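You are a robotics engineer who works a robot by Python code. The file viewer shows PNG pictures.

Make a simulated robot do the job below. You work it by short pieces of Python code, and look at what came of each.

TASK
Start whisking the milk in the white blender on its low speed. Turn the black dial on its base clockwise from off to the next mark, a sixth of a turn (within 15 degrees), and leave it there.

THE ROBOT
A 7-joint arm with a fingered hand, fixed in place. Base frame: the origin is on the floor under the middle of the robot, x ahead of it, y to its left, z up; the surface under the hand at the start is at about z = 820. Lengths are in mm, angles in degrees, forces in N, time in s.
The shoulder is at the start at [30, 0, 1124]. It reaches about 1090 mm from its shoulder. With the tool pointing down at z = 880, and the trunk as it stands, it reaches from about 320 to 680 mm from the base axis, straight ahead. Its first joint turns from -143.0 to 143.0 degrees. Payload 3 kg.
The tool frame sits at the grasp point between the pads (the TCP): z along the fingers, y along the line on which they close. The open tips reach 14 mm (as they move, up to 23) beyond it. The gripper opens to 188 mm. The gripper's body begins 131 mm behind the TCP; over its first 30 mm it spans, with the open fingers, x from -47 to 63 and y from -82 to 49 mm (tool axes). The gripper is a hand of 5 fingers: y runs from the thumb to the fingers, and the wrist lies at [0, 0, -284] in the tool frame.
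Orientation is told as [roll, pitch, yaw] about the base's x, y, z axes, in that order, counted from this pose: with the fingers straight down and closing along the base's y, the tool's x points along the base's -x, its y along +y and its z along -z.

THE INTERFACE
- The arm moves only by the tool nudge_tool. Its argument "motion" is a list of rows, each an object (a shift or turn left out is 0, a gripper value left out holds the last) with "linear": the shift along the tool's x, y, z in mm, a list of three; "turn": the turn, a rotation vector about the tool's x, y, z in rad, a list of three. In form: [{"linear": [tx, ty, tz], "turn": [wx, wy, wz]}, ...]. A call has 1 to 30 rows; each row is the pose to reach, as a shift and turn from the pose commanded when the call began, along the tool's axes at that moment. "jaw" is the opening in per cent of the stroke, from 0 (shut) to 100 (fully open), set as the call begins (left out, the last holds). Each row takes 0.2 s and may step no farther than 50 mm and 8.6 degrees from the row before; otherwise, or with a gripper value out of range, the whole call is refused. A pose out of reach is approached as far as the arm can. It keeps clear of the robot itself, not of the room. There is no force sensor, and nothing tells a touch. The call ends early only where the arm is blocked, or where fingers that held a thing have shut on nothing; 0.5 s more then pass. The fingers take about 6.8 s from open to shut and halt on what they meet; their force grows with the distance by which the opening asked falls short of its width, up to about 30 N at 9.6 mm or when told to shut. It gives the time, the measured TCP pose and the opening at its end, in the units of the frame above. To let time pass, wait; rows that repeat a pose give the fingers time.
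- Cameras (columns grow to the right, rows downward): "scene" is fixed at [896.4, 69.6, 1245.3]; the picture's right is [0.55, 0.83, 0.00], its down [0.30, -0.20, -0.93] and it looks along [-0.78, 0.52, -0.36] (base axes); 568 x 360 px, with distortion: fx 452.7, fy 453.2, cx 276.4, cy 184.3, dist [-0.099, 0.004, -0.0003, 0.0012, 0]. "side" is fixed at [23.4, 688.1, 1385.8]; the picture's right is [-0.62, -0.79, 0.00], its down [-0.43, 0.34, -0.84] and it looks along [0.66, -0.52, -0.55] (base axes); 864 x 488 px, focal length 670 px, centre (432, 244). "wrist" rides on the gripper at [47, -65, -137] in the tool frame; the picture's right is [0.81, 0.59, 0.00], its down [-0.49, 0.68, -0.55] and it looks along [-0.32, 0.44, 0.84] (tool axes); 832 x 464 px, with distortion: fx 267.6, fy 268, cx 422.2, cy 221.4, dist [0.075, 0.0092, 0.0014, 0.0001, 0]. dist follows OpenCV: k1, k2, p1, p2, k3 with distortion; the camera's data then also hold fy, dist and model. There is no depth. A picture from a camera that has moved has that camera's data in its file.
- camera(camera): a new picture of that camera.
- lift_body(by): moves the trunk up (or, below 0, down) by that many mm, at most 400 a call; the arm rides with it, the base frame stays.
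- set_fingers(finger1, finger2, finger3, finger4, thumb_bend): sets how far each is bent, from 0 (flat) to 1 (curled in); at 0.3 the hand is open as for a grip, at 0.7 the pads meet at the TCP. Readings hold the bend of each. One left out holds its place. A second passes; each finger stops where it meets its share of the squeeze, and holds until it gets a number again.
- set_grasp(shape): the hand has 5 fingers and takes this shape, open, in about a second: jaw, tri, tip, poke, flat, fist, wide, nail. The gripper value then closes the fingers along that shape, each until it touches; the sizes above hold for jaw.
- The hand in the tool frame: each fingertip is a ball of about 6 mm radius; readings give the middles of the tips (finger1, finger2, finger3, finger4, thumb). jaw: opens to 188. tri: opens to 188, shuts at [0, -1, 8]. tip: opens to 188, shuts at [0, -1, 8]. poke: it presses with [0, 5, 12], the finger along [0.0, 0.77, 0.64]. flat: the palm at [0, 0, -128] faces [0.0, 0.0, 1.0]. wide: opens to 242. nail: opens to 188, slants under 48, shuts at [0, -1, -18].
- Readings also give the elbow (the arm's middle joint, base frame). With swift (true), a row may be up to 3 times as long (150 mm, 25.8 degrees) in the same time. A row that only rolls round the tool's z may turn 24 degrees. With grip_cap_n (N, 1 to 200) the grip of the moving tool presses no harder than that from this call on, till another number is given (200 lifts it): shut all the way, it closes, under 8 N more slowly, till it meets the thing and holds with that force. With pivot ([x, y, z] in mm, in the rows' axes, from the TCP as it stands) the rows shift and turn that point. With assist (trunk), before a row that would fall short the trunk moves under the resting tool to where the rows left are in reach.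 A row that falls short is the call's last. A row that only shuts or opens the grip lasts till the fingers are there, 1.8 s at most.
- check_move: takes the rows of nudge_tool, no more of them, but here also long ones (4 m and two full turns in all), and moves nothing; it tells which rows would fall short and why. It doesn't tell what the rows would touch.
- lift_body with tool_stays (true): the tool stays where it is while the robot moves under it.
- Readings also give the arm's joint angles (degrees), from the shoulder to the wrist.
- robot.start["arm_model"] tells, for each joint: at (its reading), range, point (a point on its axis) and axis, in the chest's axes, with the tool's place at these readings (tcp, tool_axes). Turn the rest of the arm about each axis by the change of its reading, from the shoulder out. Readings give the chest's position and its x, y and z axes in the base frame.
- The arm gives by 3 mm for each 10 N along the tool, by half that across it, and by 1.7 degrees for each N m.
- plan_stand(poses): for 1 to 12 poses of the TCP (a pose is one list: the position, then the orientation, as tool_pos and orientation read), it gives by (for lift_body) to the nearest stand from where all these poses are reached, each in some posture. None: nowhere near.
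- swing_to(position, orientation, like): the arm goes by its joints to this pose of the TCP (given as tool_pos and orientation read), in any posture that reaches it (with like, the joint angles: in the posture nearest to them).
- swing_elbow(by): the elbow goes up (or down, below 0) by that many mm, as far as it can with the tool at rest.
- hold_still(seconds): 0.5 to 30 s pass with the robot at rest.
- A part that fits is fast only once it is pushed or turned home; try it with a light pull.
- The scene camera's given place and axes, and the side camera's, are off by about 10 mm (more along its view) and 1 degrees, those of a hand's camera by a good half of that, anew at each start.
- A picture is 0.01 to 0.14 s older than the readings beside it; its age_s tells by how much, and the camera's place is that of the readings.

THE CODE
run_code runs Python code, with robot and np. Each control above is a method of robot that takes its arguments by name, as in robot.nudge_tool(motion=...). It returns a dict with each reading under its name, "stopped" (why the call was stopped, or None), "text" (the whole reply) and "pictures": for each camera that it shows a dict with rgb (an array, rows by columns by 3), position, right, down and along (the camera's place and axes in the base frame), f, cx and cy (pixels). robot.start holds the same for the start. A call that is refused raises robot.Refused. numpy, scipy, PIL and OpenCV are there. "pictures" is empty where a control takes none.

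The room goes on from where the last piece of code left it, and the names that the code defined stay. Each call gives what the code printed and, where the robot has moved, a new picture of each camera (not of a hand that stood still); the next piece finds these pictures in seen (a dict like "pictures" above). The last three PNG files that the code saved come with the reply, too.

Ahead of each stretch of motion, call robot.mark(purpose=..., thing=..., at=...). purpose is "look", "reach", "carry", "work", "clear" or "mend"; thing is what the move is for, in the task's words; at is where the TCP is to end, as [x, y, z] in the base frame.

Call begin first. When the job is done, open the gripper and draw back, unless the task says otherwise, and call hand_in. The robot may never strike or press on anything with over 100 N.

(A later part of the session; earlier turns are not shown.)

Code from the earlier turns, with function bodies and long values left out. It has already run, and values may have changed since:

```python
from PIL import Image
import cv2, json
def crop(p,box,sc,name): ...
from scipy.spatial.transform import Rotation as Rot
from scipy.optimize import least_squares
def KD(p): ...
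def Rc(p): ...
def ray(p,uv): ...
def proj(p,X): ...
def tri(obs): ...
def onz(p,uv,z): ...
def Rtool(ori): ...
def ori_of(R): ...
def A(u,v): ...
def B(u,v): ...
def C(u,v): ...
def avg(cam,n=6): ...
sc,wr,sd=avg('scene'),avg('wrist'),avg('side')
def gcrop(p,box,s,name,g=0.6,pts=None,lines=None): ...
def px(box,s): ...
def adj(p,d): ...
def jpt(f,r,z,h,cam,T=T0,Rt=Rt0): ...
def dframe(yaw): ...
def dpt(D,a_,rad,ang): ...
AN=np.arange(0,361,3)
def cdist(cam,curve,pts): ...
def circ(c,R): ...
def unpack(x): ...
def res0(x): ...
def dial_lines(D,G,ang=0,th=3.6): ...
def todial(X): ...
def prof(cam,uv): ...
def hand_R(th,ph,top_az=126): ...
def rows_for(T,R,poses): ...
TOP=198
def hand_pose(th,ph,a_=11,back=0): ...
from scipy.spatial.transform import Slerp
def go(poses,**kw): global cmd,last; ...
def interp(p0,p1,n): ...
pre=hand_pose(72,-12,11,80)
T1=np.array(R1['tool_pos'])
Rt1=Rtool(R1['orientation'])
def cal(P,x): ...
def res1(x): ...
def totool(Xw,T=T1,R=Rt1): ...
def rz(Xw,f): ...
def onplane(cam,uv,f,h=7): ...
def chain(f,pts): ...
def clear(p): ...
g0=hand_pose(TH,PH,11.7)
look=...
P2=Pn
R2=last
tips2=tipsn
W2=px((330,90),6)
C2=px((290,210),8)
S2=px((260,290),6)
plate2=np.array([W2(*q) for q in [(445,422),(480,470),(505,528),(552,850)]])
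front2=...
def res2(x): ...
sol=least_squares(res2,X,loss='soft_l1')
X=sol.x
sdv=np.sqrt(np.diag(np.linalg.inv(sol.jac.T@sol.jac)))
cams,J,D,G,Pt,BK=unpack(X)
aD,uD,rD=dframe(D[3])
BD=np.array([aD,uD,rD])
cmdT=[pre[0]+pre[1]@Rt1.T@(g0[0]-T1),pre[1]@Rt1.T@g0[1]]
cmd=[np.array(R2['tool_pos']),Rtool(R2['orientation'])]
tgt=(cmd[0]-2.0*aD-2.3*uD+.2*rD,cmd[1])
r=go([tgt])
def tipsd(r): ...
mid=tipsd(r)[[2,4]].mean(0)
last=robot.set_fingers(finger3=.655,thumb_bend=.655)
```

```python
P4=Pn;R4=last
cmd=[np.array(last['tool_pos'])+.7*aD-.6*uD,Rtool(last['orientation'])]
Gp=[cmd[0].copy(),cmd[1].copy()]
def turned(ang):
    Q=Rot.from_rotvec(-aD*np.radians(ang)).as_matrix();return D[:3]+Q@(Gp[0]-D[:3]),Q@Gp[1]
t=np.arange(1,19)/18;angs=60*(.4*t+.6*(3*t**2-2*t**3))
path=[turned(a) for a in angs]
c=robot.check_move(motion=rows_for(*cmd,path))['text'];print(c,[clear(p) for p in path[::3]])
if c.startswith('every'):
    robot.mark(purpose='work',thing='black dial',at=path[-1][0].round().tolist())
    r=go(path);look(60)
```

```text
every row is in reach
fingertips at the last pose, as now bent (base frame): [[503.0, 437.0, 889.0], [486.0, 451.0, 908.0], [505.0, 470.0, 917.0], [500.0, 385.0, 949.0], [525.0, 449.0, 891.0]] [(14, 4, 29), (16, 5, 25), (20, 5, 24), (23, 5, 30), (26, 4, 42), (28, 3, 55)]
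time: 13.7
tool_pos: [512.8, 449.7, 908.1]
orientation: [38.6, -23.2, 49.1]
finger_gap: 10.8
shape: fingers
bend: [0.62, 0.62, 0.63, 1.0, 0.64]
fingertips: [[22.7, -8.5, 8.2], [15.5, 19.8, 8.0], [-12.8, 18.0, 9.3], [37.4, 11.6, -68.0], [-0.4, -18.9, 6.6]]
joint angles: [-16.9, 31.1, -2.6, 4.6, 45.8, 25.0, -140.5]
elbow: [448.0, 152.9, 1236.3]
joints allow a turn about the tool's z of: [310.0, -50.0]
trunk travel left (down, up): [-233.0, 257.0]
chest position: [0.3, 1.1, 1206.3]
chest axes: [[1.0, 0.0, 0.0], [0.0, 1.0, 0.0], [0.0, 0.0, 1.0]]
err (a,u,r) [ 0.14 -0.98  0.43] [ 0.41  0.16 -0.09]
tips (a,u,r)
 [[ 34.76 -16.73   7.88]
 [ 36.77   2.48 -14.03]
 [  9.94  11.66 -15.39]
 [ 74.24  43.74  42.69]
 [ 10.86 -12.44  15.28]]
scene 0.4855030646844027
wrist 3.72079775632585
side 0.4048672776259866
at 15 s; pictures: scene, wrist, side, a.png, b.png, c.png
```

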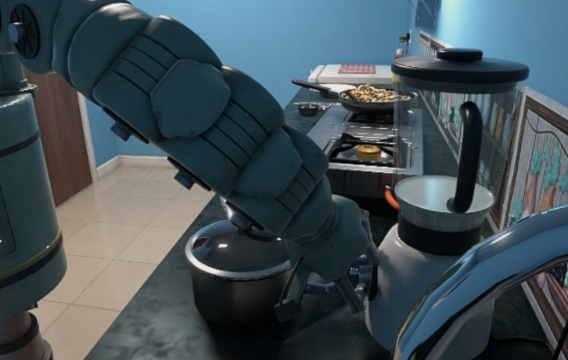

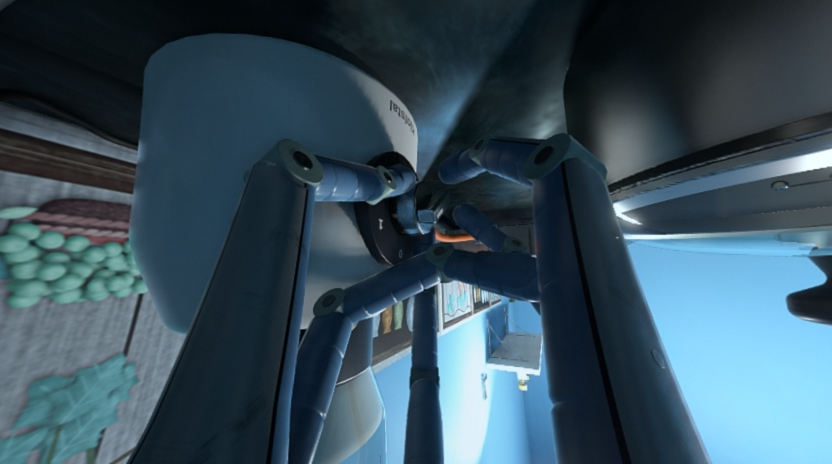

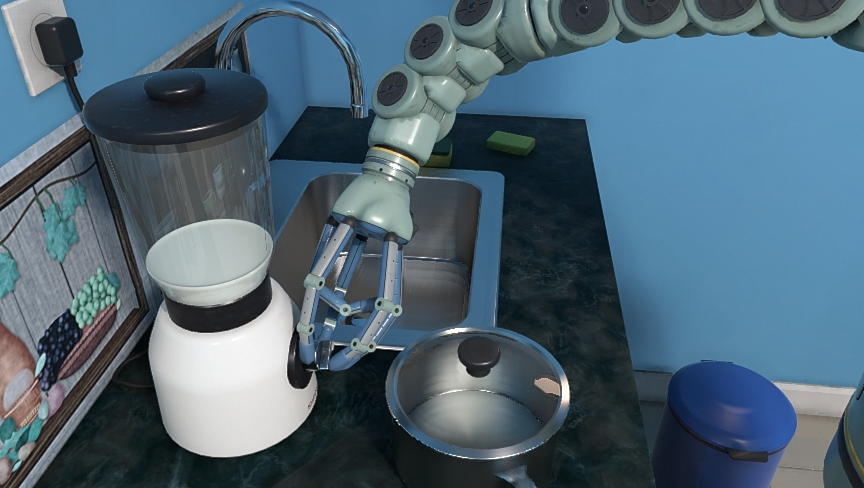

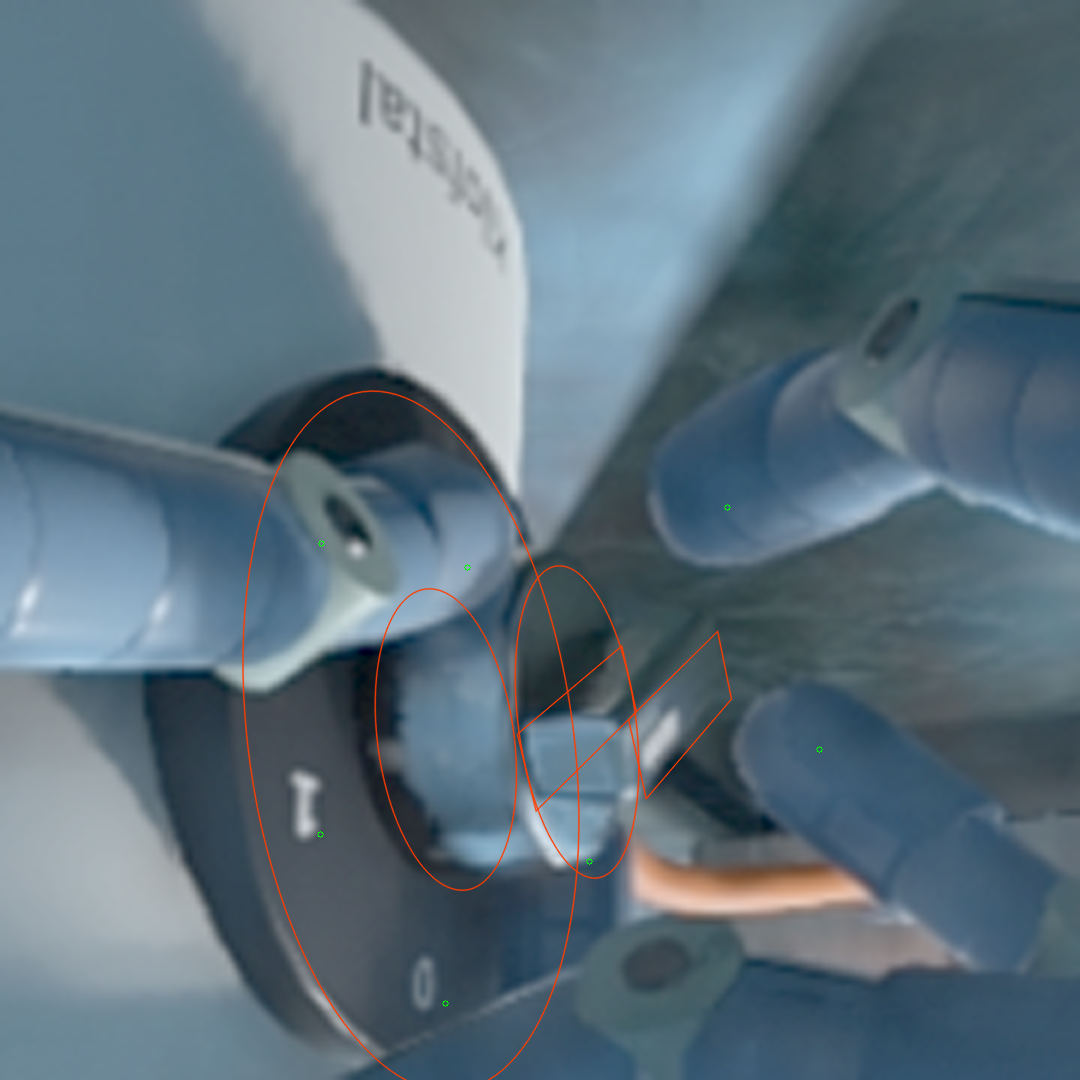

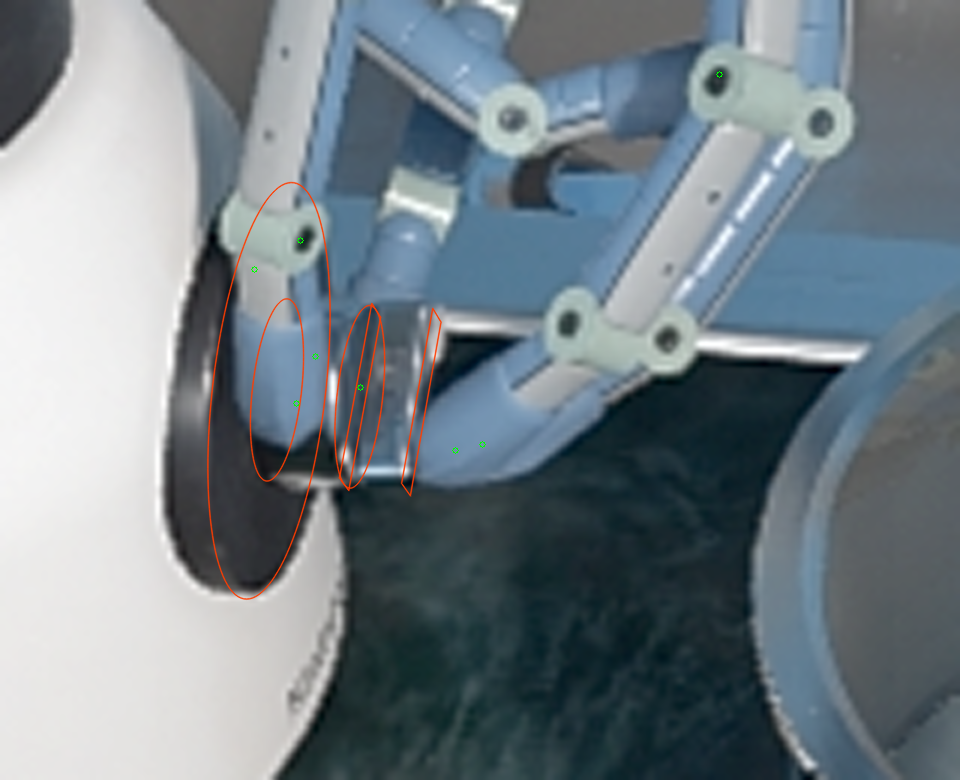

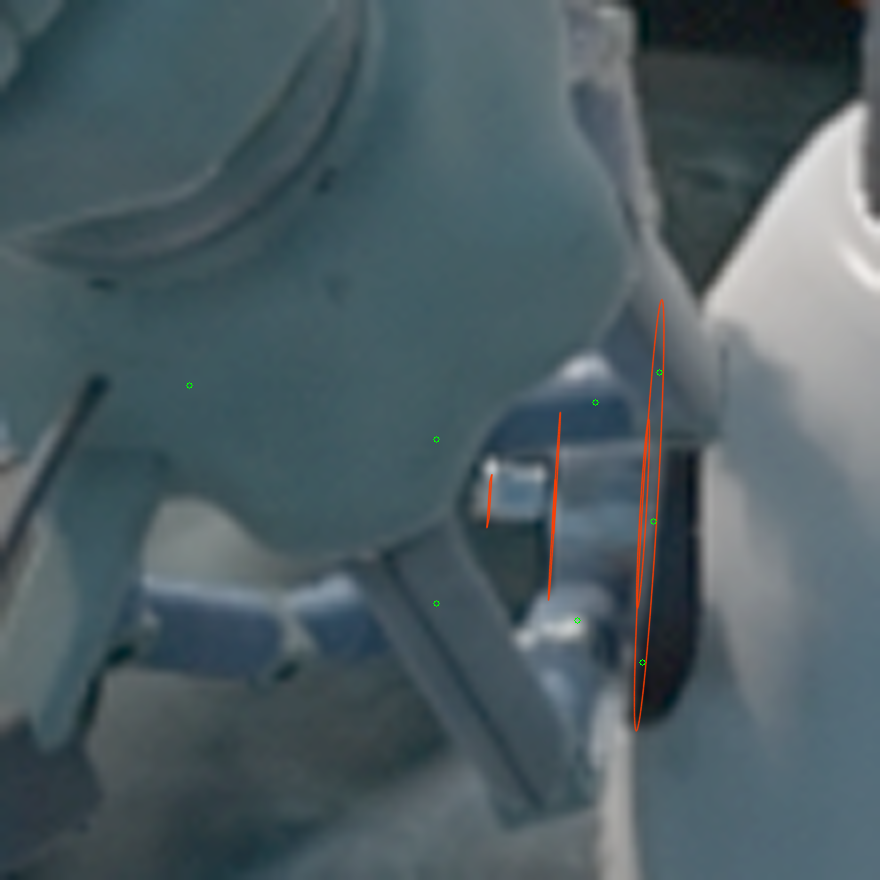

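```python
P5=Pn
gcrop(P4['wr'],(365,165,465,265),10,'a.png',g=.5)
gcrop(P5['wr'],(365,165,465,265),10,'b.png',g=.42)
gcrop(P5['sd'],(280,310,360,400),10,'c.png',g=.6)
```

```text
at 15 s; pictures: a.png, b.png, c.png
```

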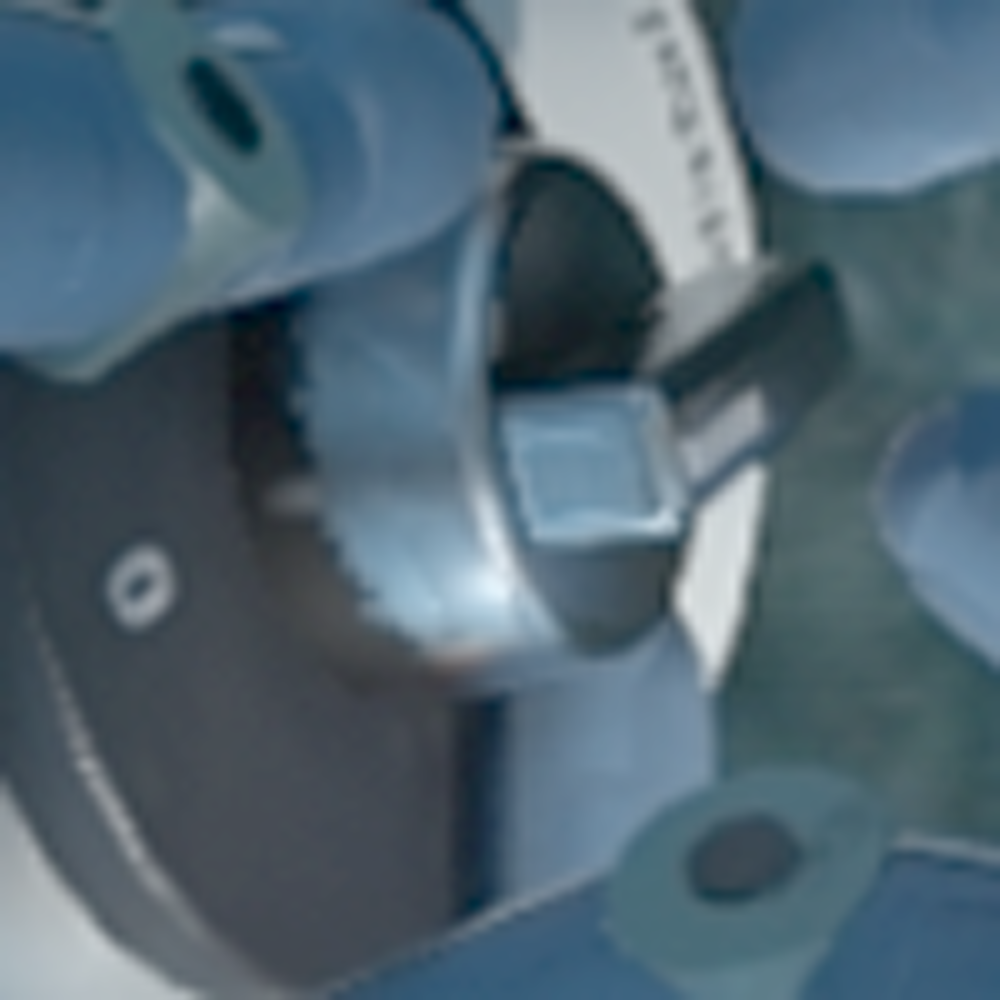

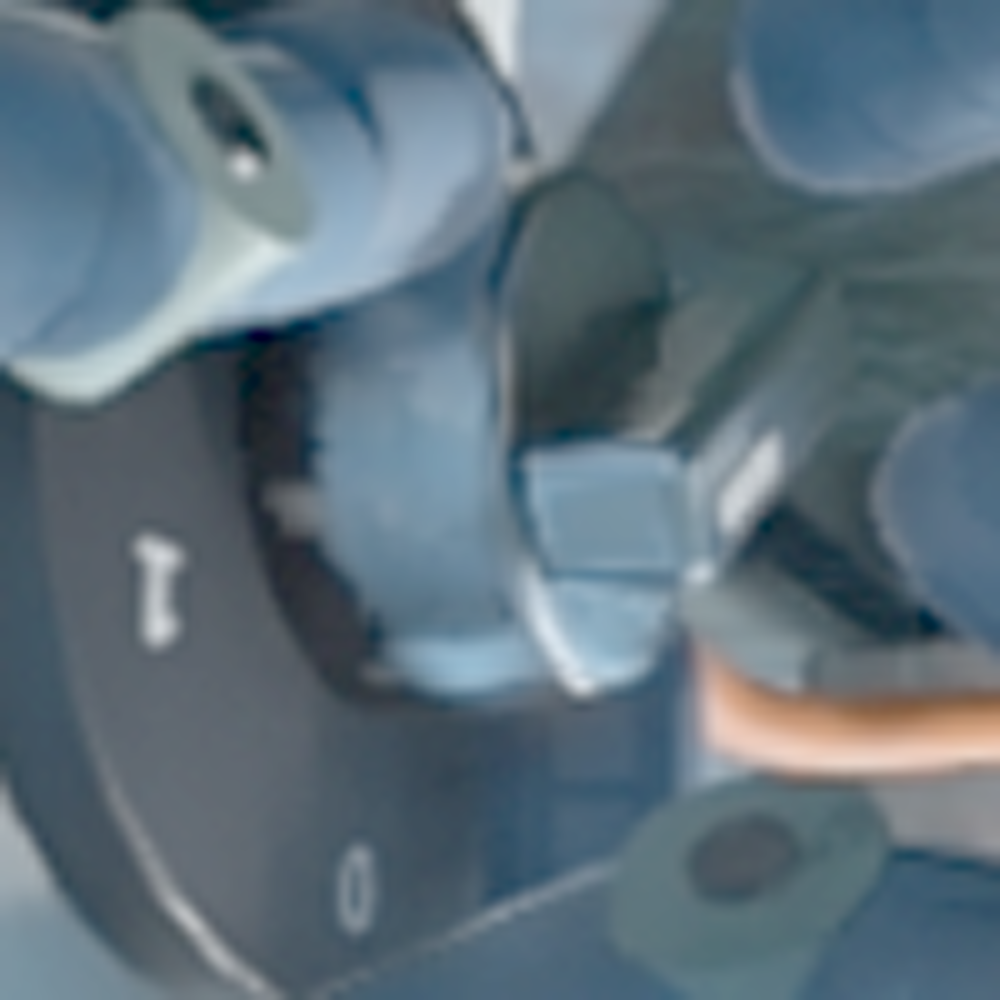

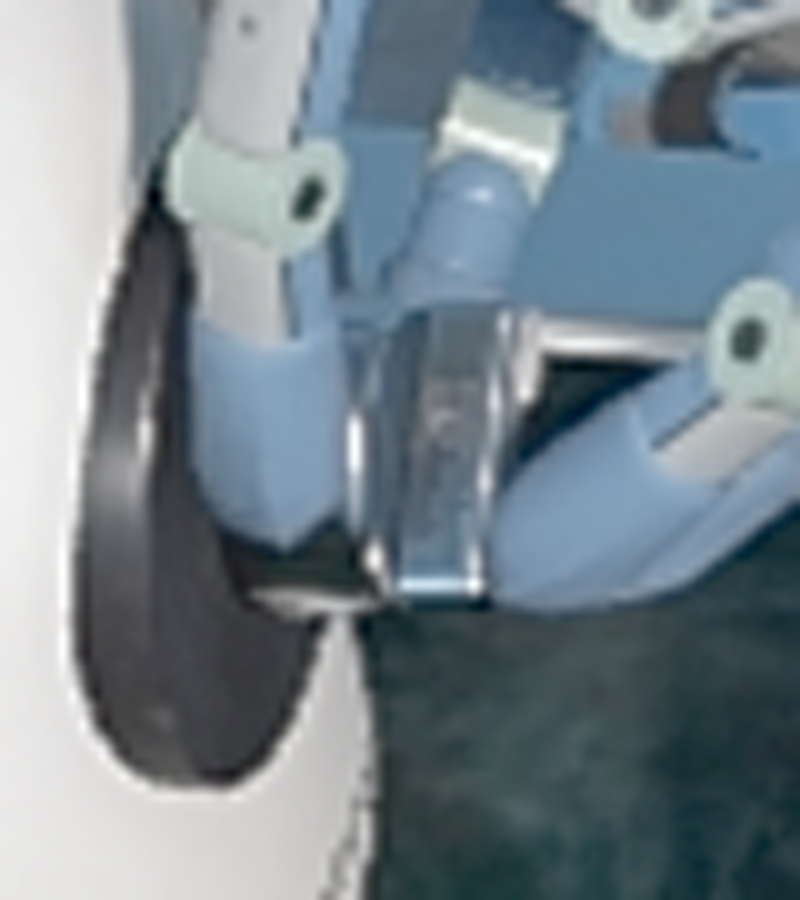

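```python
path=[turned(a) for a in (61.5,63.5,65)]
c=robot.check_move(motion=rows_for(*cmd,path))['text'];print(c)
if c.startswith('every'):
    robot.mark(purpose='work',thing='black dial',at=path[-1][0].round().tolist())
    r=go(path);look(60);P6=Pn
    gcrop(P6['wr'],(365,165,465,265),10,'a.png',g=.42)
```

```text
every row is in reach
fingertips at the last pose, as now bent (base frame): [[502.0, 438.0, 888.0], [487.0, 451.0, 909.0], [505.0, 471.0, 918.0], [502.0, 382.0, 945.0], [524.0, 449.0, 891.0]]
time: 18.1
tool_pos: [512.8, 449.5, 907.9]
orientation: [43.7, -23.2, 47.1]
finger_gap: 10.9
shape: fingers
bend: [0.62, 0.62, 0.63, 1.0, 0.64]
fingertips: [[22.7, -8.5, 8.2], [15.5, 19.8, 8.0], [-12.8, 18.0, 9.3], [37.4, 11.6, -68.0], [-0.4, -18.9, 6.6]]
joint angles: [-16.6, 33.1, -1.5, 2.2, 48.3, 27.2, -138.6]
elbow: [453.1, 142.0, 1211.0]
joints allow a turn about the tool's z of: [310.0, -40.0]
trunk travel left (down, up): [-233.0, 257.0]
chest position: [0.6, 1.0, 1206.2]
chest axes: [[1.0, 0.0, -0.0003], [0.0, 1.0, 0.0001], [0.0003, -0.0001, 1.0]]
err (a,u,r) [ 0.28 -0.75  0.25] [ 0.72  0.19 -0.34]
tips (a,u,r)
 [[ 34.99 -17.01   6.41]
 [ 36.91   3.93 -13.85]
 [ 10.04  13.07 -14.48]
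 [ 74.19  40.6   46.05]
 [ 11.07 -13.45  14.13]]
scene 0.5227406103286385
wrist 2.872073444914024
side 0.40065823593402144
at 19 s; pictures: scene, wrist, side, b.png, c.png, a.png
```

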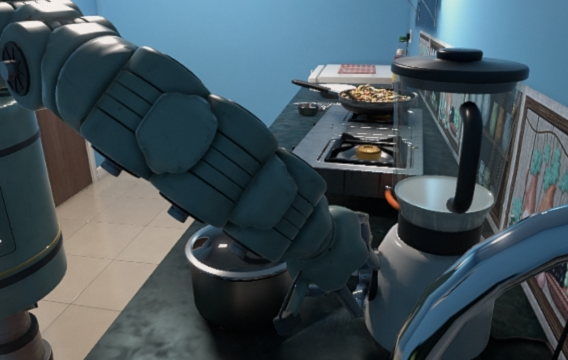

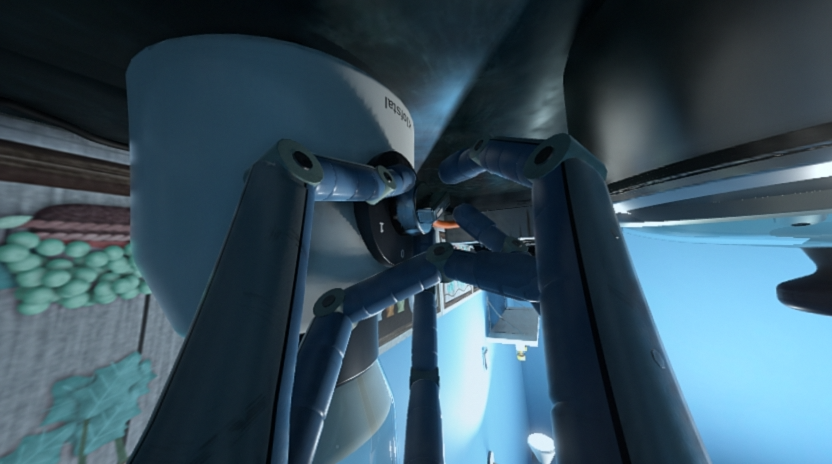

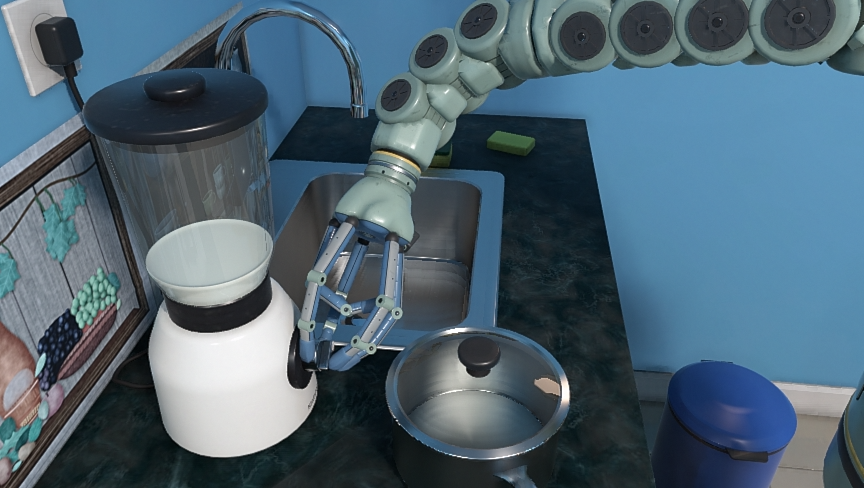

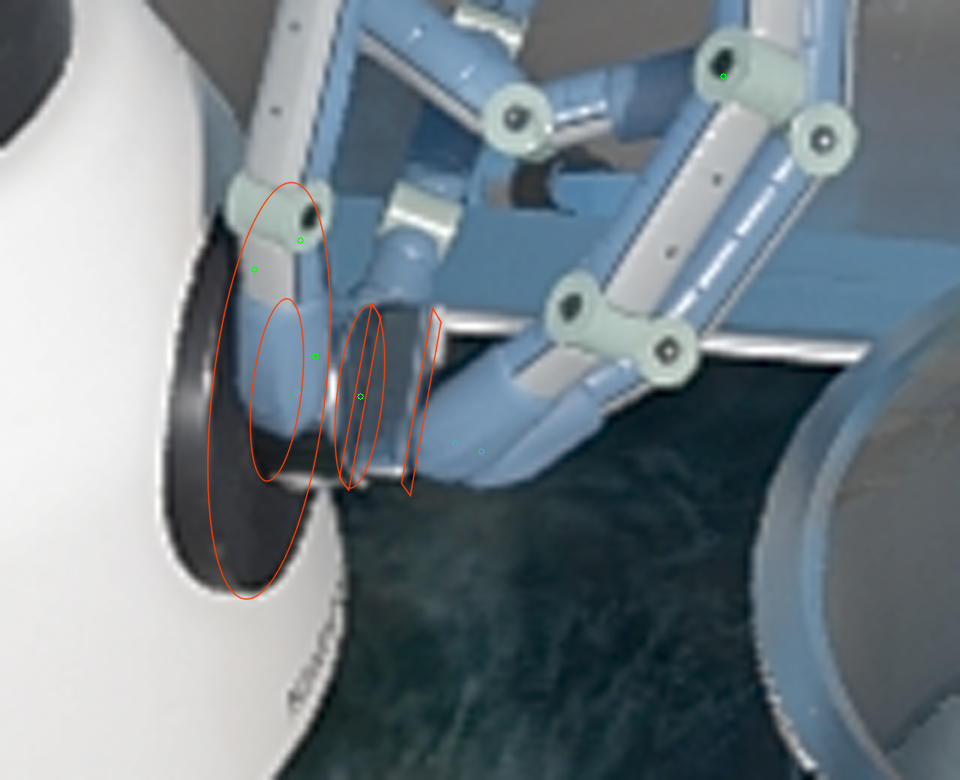

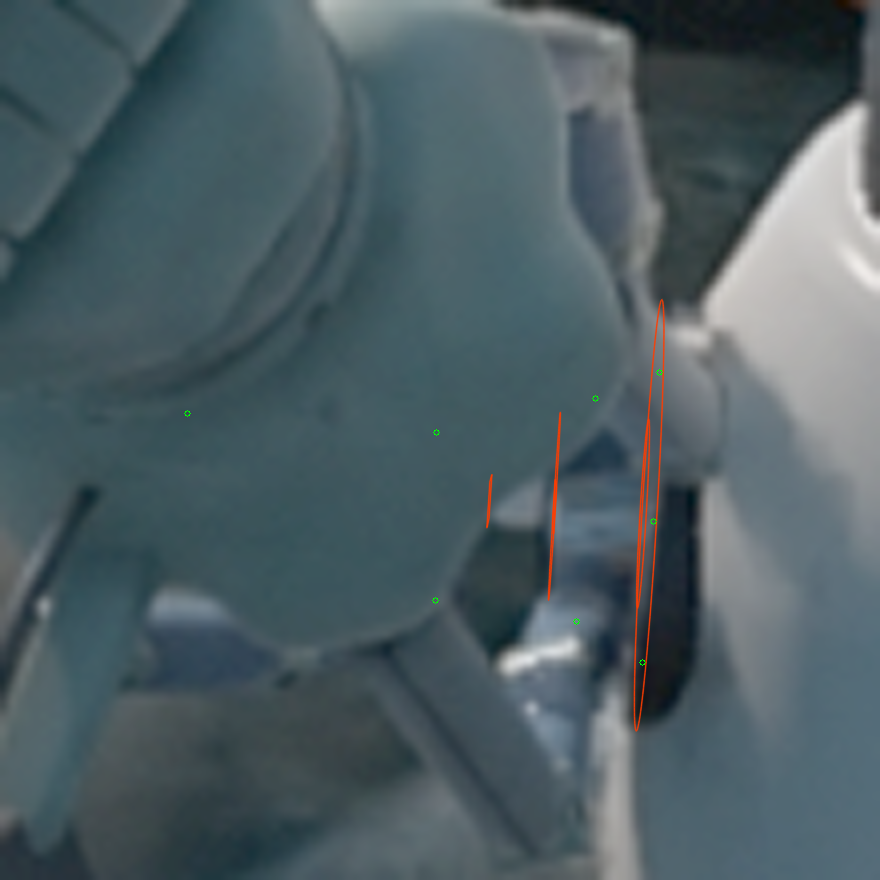

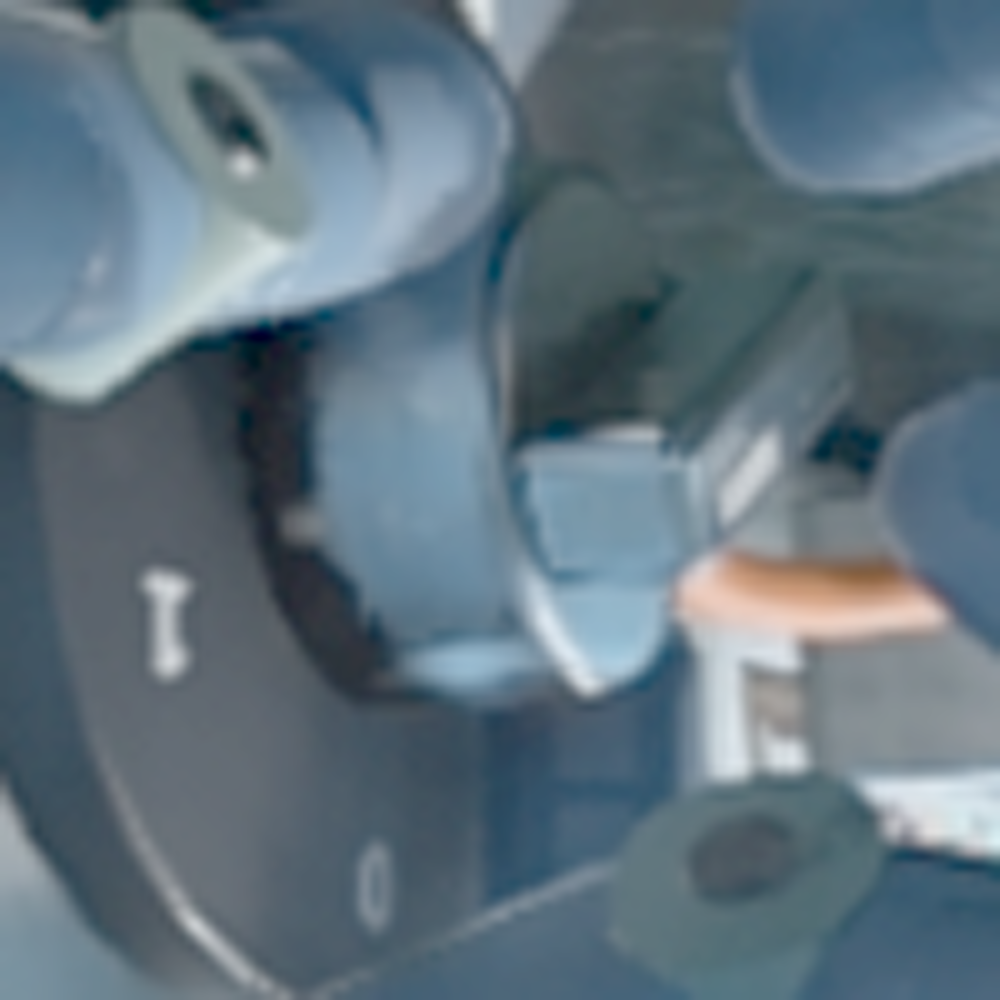

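```python
out1=(cmd[0]-cmd[1][:,2]*45+aD*4,cmd[1])
Rend=hand_R(88,8,TOP);out2=(D[:3]+aD*135+uD*190+rD*60,Rend)
robot.mark(purpose='clear',thing='black dial',at=out2[0].round().tolist())
last=robot.set_fingers(finger3=.6,thumb_bend=.6);print(last['text']);print(tipsd(last))
look(60);P7=Pn
gcrop(P7['wr'],(365,165,465,265),10,'a.png',g=.42)
print(robot.check_move(motion=rows_for(*cmd,interp(cmd,out1,4)+interp(out1,out2,12)))['text'])
```

```text
time: 20.8
tool_pos: [512.6, 450.1, 909.4]
orientation: [43.9, -23.4, 47.0]
finger_gap: 17.4
shape: fingers
bend: [0.62, 0.62, 0.6, 1.0, 0.6]
fingertips: [[22.7, -8.5, 8.2], [15.5, 19.8, 8.0], [-17.5, 24.2, 8.2], [37.4, 11.6, -68.0], [-0.5, -29.9, 7.8]]
joint angles: [-16.6, 33.1, -1.6, 2.2, 48.5, 27.2, -138.8]
elbow: [453.9, 141.5, 1208.2]
trunk travel left (down, up): [-233.0, 257.0]
chest position: [0.3, 1.1, 1206.3]
chest axes: [[1.0, 0.0, 0.0], [0.0, 1.0, 0.0], [0.0, 0.0, 1.0]]
[[ 34.64 -15.57   5.77]
 [ 36.63   5.43 -14.42]
 [  7.63  21.2  -18.79]
 [ 74.05  41.77  45.59]
 [  7.02 -19.71  20.47]]
scene 0.41387014214919143
wrist 1.892816466983633
side 0.4078801735478648
every row is in reach
fingertips at the last pose, as now bent (base frame): [[465.0, 307.0, 1084.0], [444.0, 326.0, 1088.0], [455.0, 357.0, 1092.0], [446.0, 294.0, 1161.0], [495.0, 317.0, 1083.0]]
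at 23 s; pictures: scene, wrist, side, b.png, c.png, a.png
```

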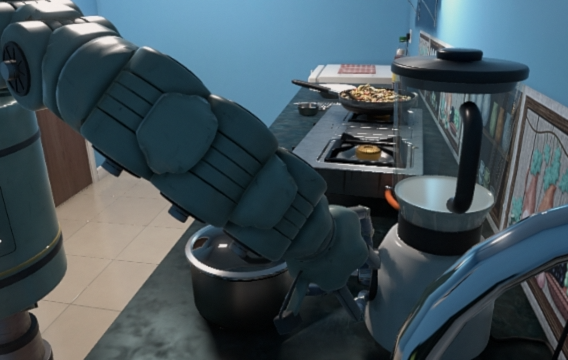

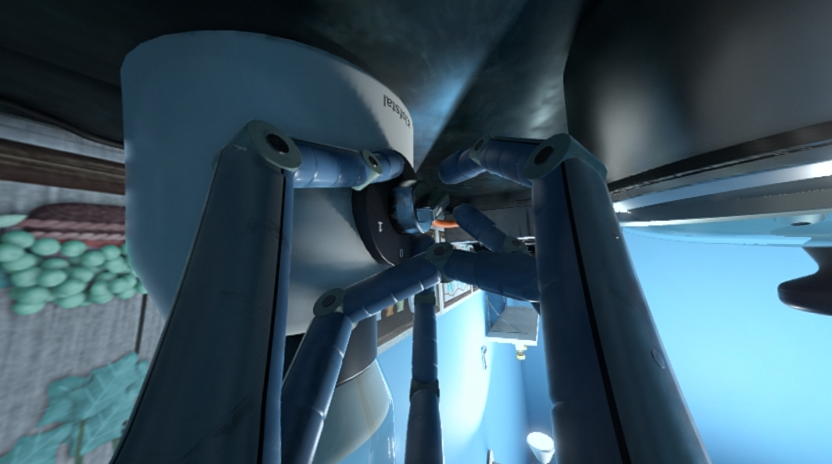

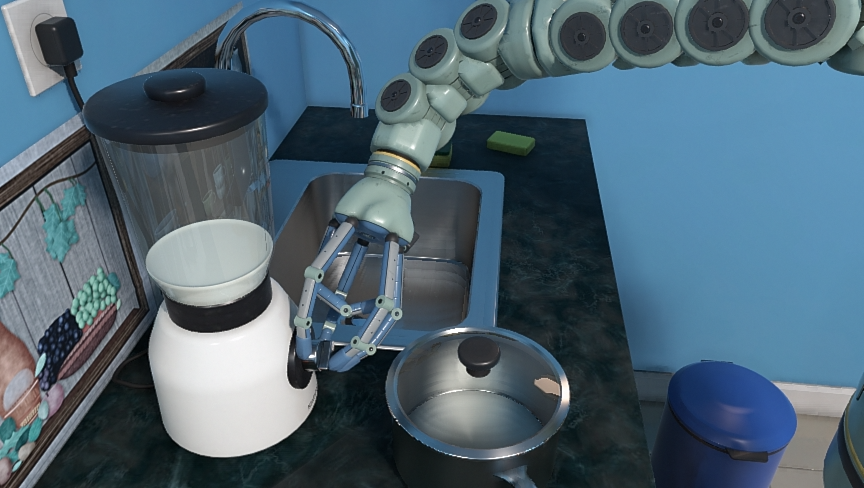

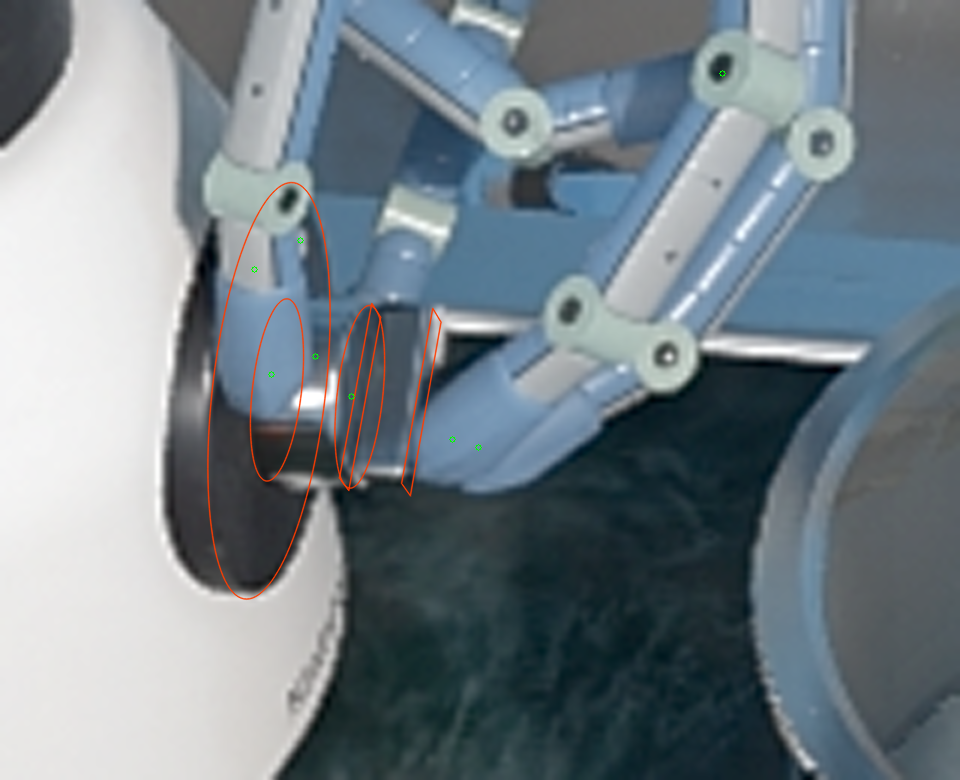

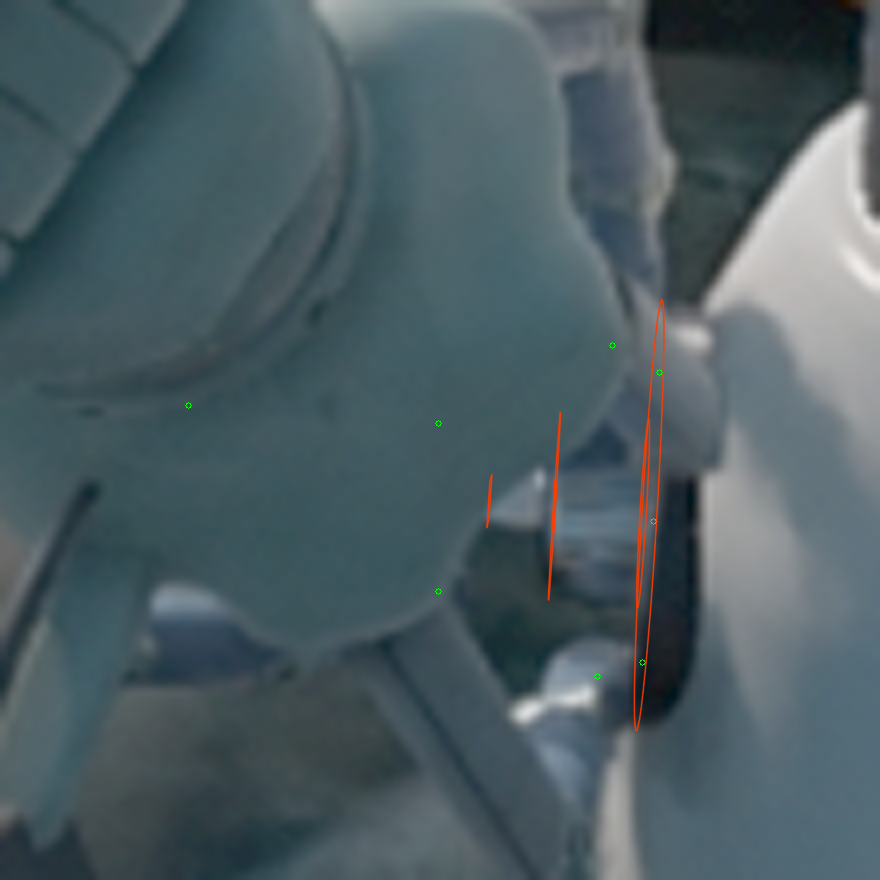

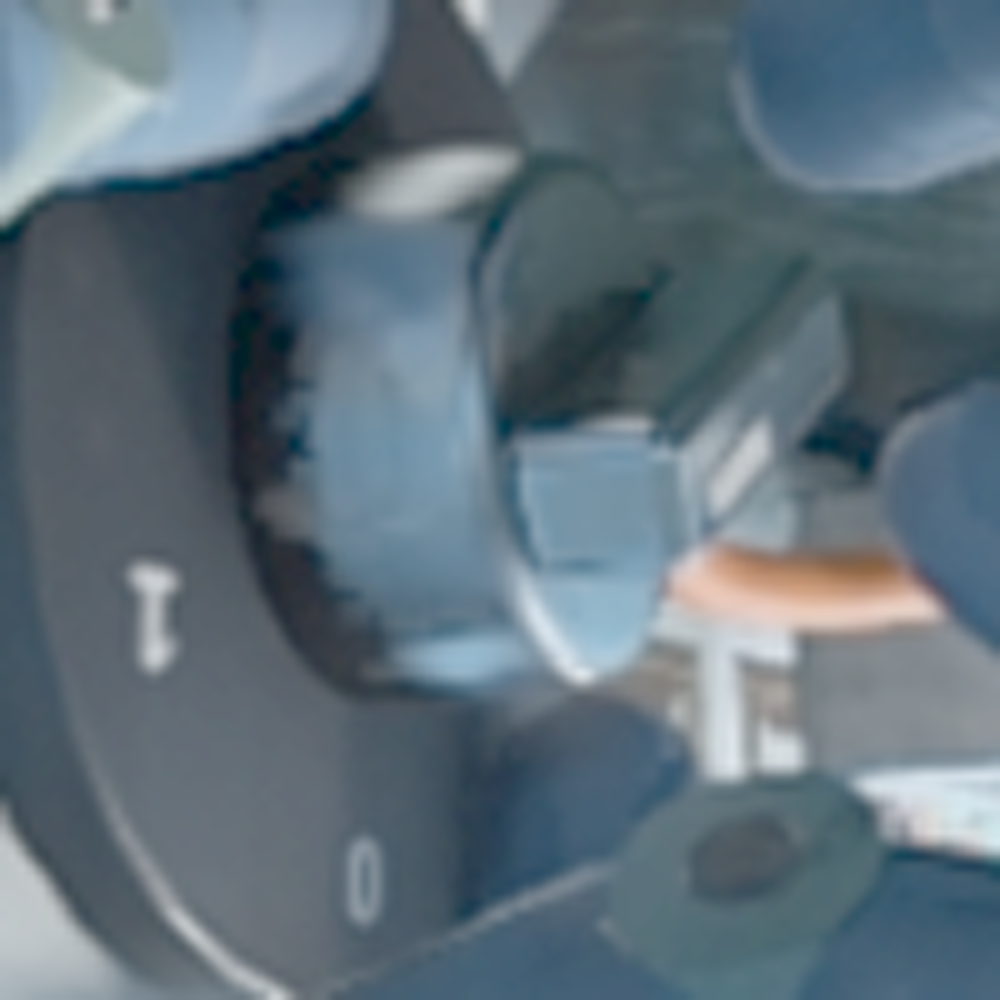

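```python
pm=D[:3]+aD*105+uD*145+rD*65
b0=cmd[0];b1=cmd[0]-cmd[1][:,2]*75+aD*8;b2=pm-aD*20-uD*40
sl=Slerp([0,1],Rot.from_matrix([cmd[1],Rend]))
t=np.arange(1,13)/12;s=.35*t+.65*t**2
path=[((1-k)**3*b0+3*(1-k)**2*k*b1+3*(1-k)*k*k*b2+k**3*pm,sl(.7*max(0,(k-.2)/.8)).as_matrix()) for k in s]
path2=interp(path[-1],out2,10)
c=robot.check_move(motion=rows_for(*cmd,path+path2))['text'];cl=[clear(p) for p in path];print(c,cl)
if c.startswith('every') and min(x[0] for x in cl)>15:
    robot.mark(purpose='clear',thing='black dial',at=out2[0].round().tolist())
    r=go(path)
    if not r['stopped']: r=go(path2,jaw=100)
    q=proj(adj(robot.camera(camera='wrist')['pictures']['wrist'],X[12:18]),D[:3]+aD*12)[0].astype(int);print(q)
    look(60,(max(q[0]-70,0),max(q[1]-70,0),q[0]+70,q[1]+70))
```

```text
every row is in reach
fingertips at the last pose, as now bent (base frame): [[465.0, 307.0, 1084.0], [444.0, 326.0, 1088.0], [455.0, 357.0, 1092.0], [446.0, 294.0, 1161.0], [495.0, 317.0, 1083.0]] [(30, 7, 73), (32, 10, 79), (36, 18, 86), (40, 27, 94), (43, 37, 99), (47, 50, 102), (51, 65, 105), (58, 72, 107), (68, 80, 109), (81, 88, 109), (96, 94, 103), (112, 99, 103)]
time: 28.3
tool_pos: [492.7, 348.3, 1050.1]
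orientation: [16.8, -11.1, 59.6]
finger_gap: 17.4
shape: fingers
bend: [0.62, 0.62, 0.6, 1.0, 0.6]
fingertips: [[22.7, -8.5, 8.2], [15.5, 19.8, 8.0], [-18.0, 24.1, 6.7], [37.4, 11.6, -68.0], [-0.5, -29.9, 7.8]]
joint angles: [-12.9, 19.0, -8.7, 11.6, 30.3, 25.7, -130.9]
elbow: [382.2, 160.2, 1433.4]
joints allow a turn about the tool's z of: [300.0, -40.0]
trunk travel left (down, up): [-233.0, 257.0]
chest position: [-0.0, 1.1, 1206.3]
chest axes: [[1.0, 0.0, 0.0002], [0.0, 1.0, 0.0], [-0.0002, 0.0, 1.0]]
err (a,u,r) [-0.51 -0.02 -2.21] [0.54 0.23 0.15]
tips (a,u,r)
 [[122.66 130.49  73.51]
 [124.24 140.09  45.98]
 [ 93.85 148.98  34.15]
 [150.57 204.95  83.71]
 [ 94.33 129.27  87.39]]
time: 30.7
tool_pos: [467.6, 329.0, 1094.6]
orientation: [7.0, -4.0, 62.5]
finger_gap: 188.0
shape: jaw
bend: [0.3, 0.3, 0.3, 0.3, 0.3]
fingertips: [[95.9, -31.0, 8.0], [59.2, 81.2, 7.3], [-58.8, 81.1, 8.6], [-96.2, -31.4, 8.7], [-0.5, -100.3, 7.6]]
joint angles: [-13.3, 15.9, -13.2, 11.9, 25.6, 27.5, -123.0]
elbow: [329.0, 186.5, 1480.4]
joints allow a turn about the tool's z of: [290.0, -50.0]
trunk travel left (down, up): [-233.0, 257.0]
chest position: [0.3, 1.1, 1206.3]
chest axes: [[1.0, 0.0, 0.0], [0.0, 1.0, 0.0], [0.0, 0.0, 1.0]]
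err (a,u,r) [ 0.89 -0.52 -1.26] [ 0.12 -0.   -0.33]
tips (a,u,r)
 [[217.3  171.1  115.8 ]
 [216.99 187.99  -1.03]
 [104.71 194.92 -36.69]
 [ 34.49 183.76  58.17]
 [104.3  169.79 152.19]]
[349 175]
scene 0.42470331246739695
wrist 2.305229537223545
side 0.41678367233353575
at 32 s; pictures: scene, wrist, side, a.png, b.png, c.png
```

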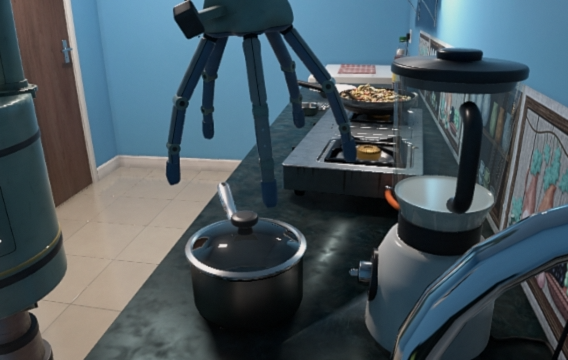

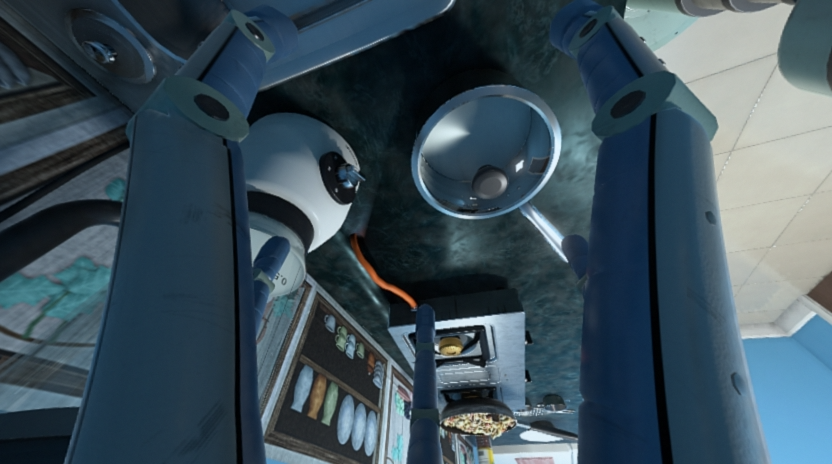

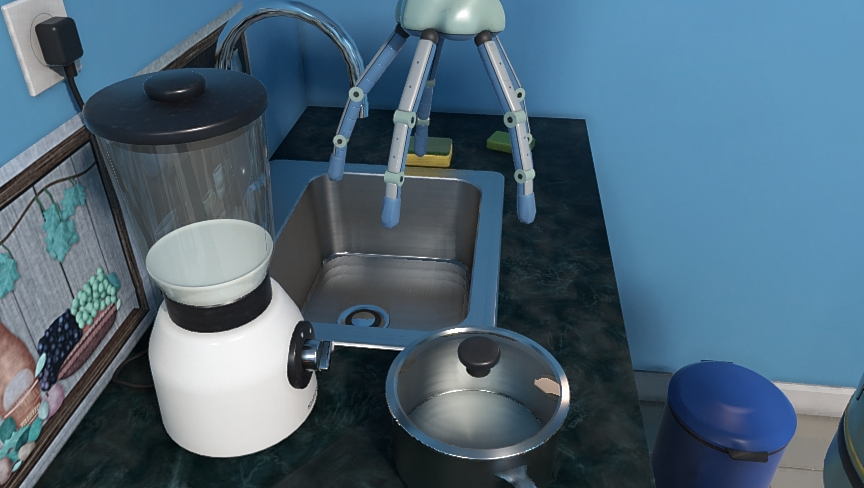

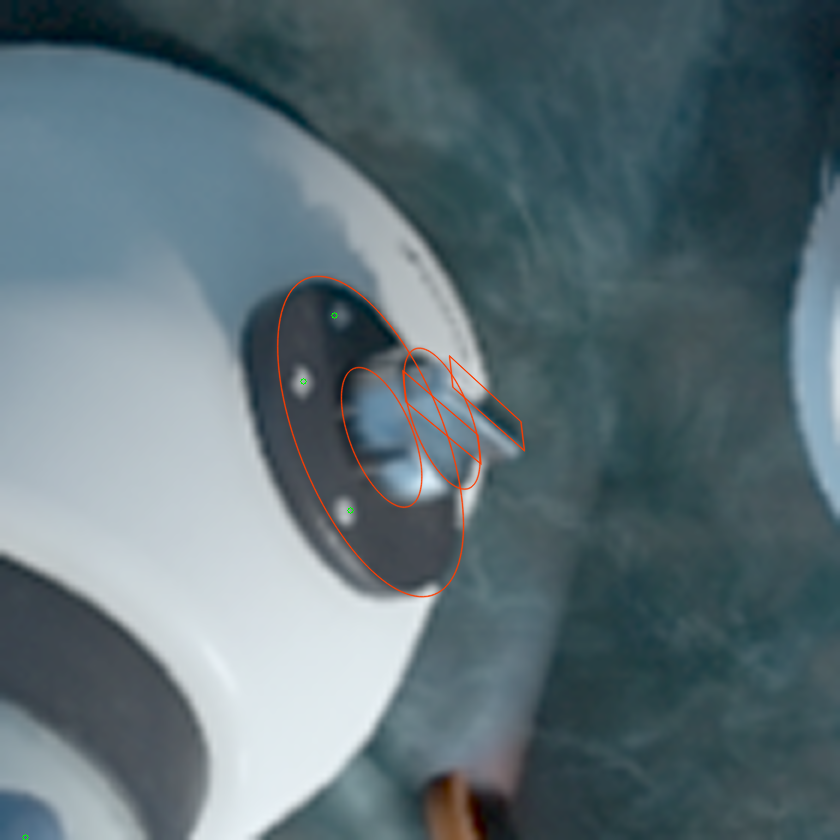

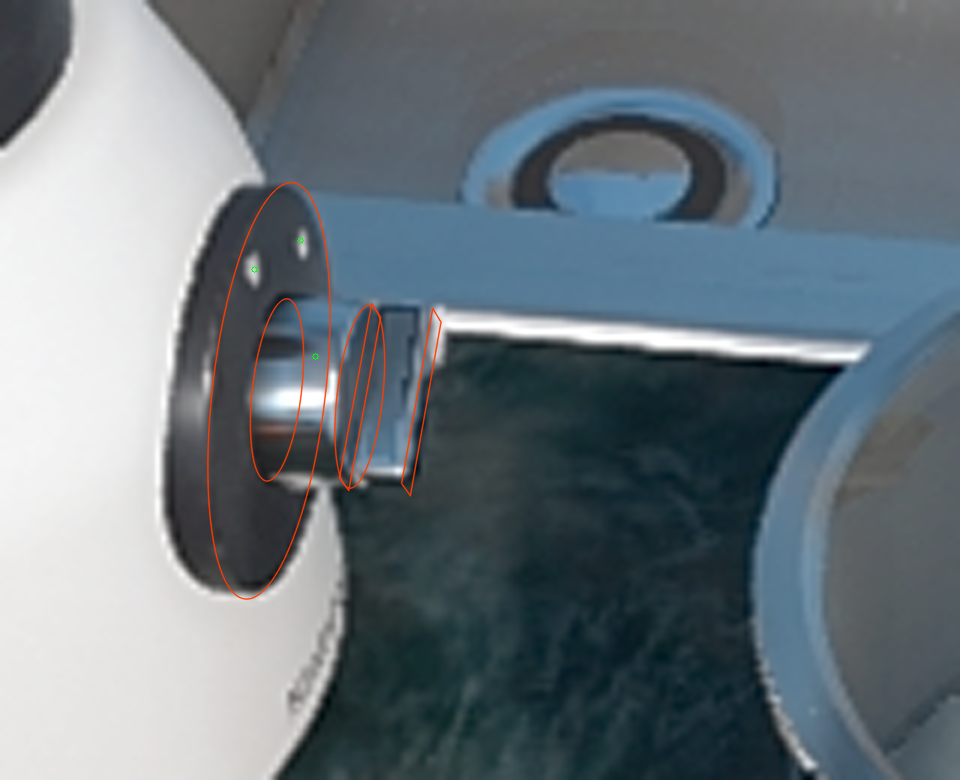

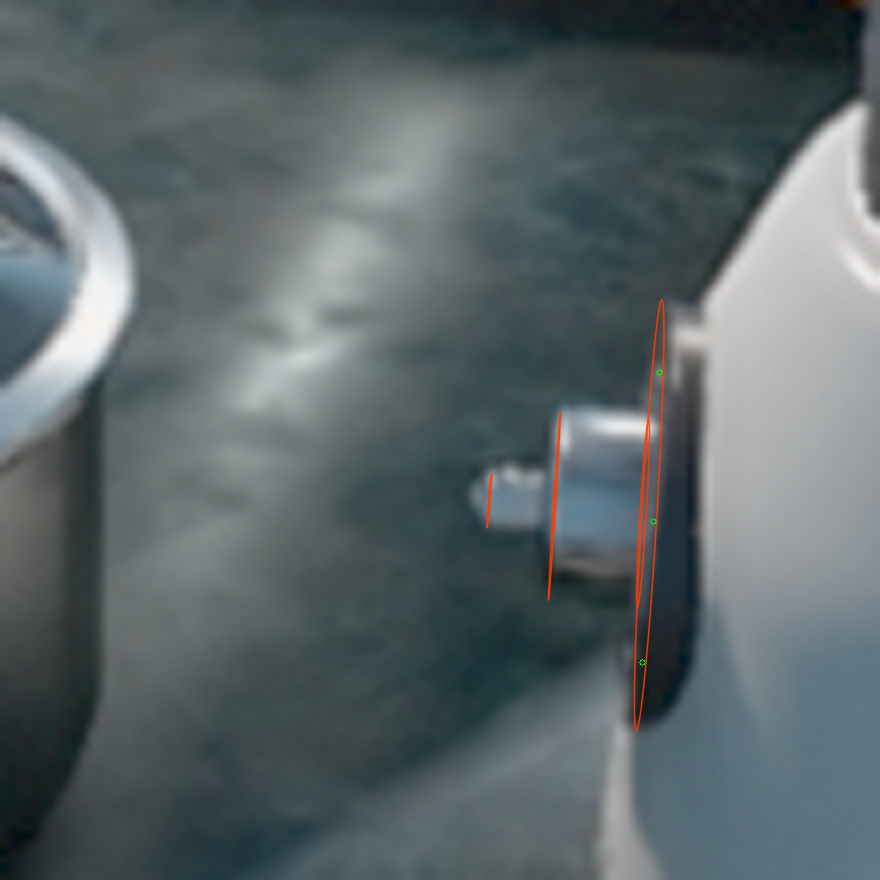

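```python
a,b=sd['rgb'],Pn['sd']['rgb']
Image.fromarray(np.clip(np.abs(a.astype(float)-b*(a.mean()/b.mean()))*4,0,255).astype(np.uint8)).save('a.png')
Image.fromarray(cv2.resize(np.hstack([p['rgb'][190:340,130:300] for p in (sd,P4['sd'],Pn['sd'])]),None,fx=3,fy=3,interpolation=cv2.INTER_CUBIC)).save('b.png')
a,b=sc['rgb'],Pn['sc']['rgb']
Image.fromarray(np.clip(np.abs(a.astype(float)-b*(a.mean()/b.mean()))*4,0,255).astype(np.uint8)).save('c.png')
```

```text
at 32 s; pictures: a.png, b.png, c.png
```

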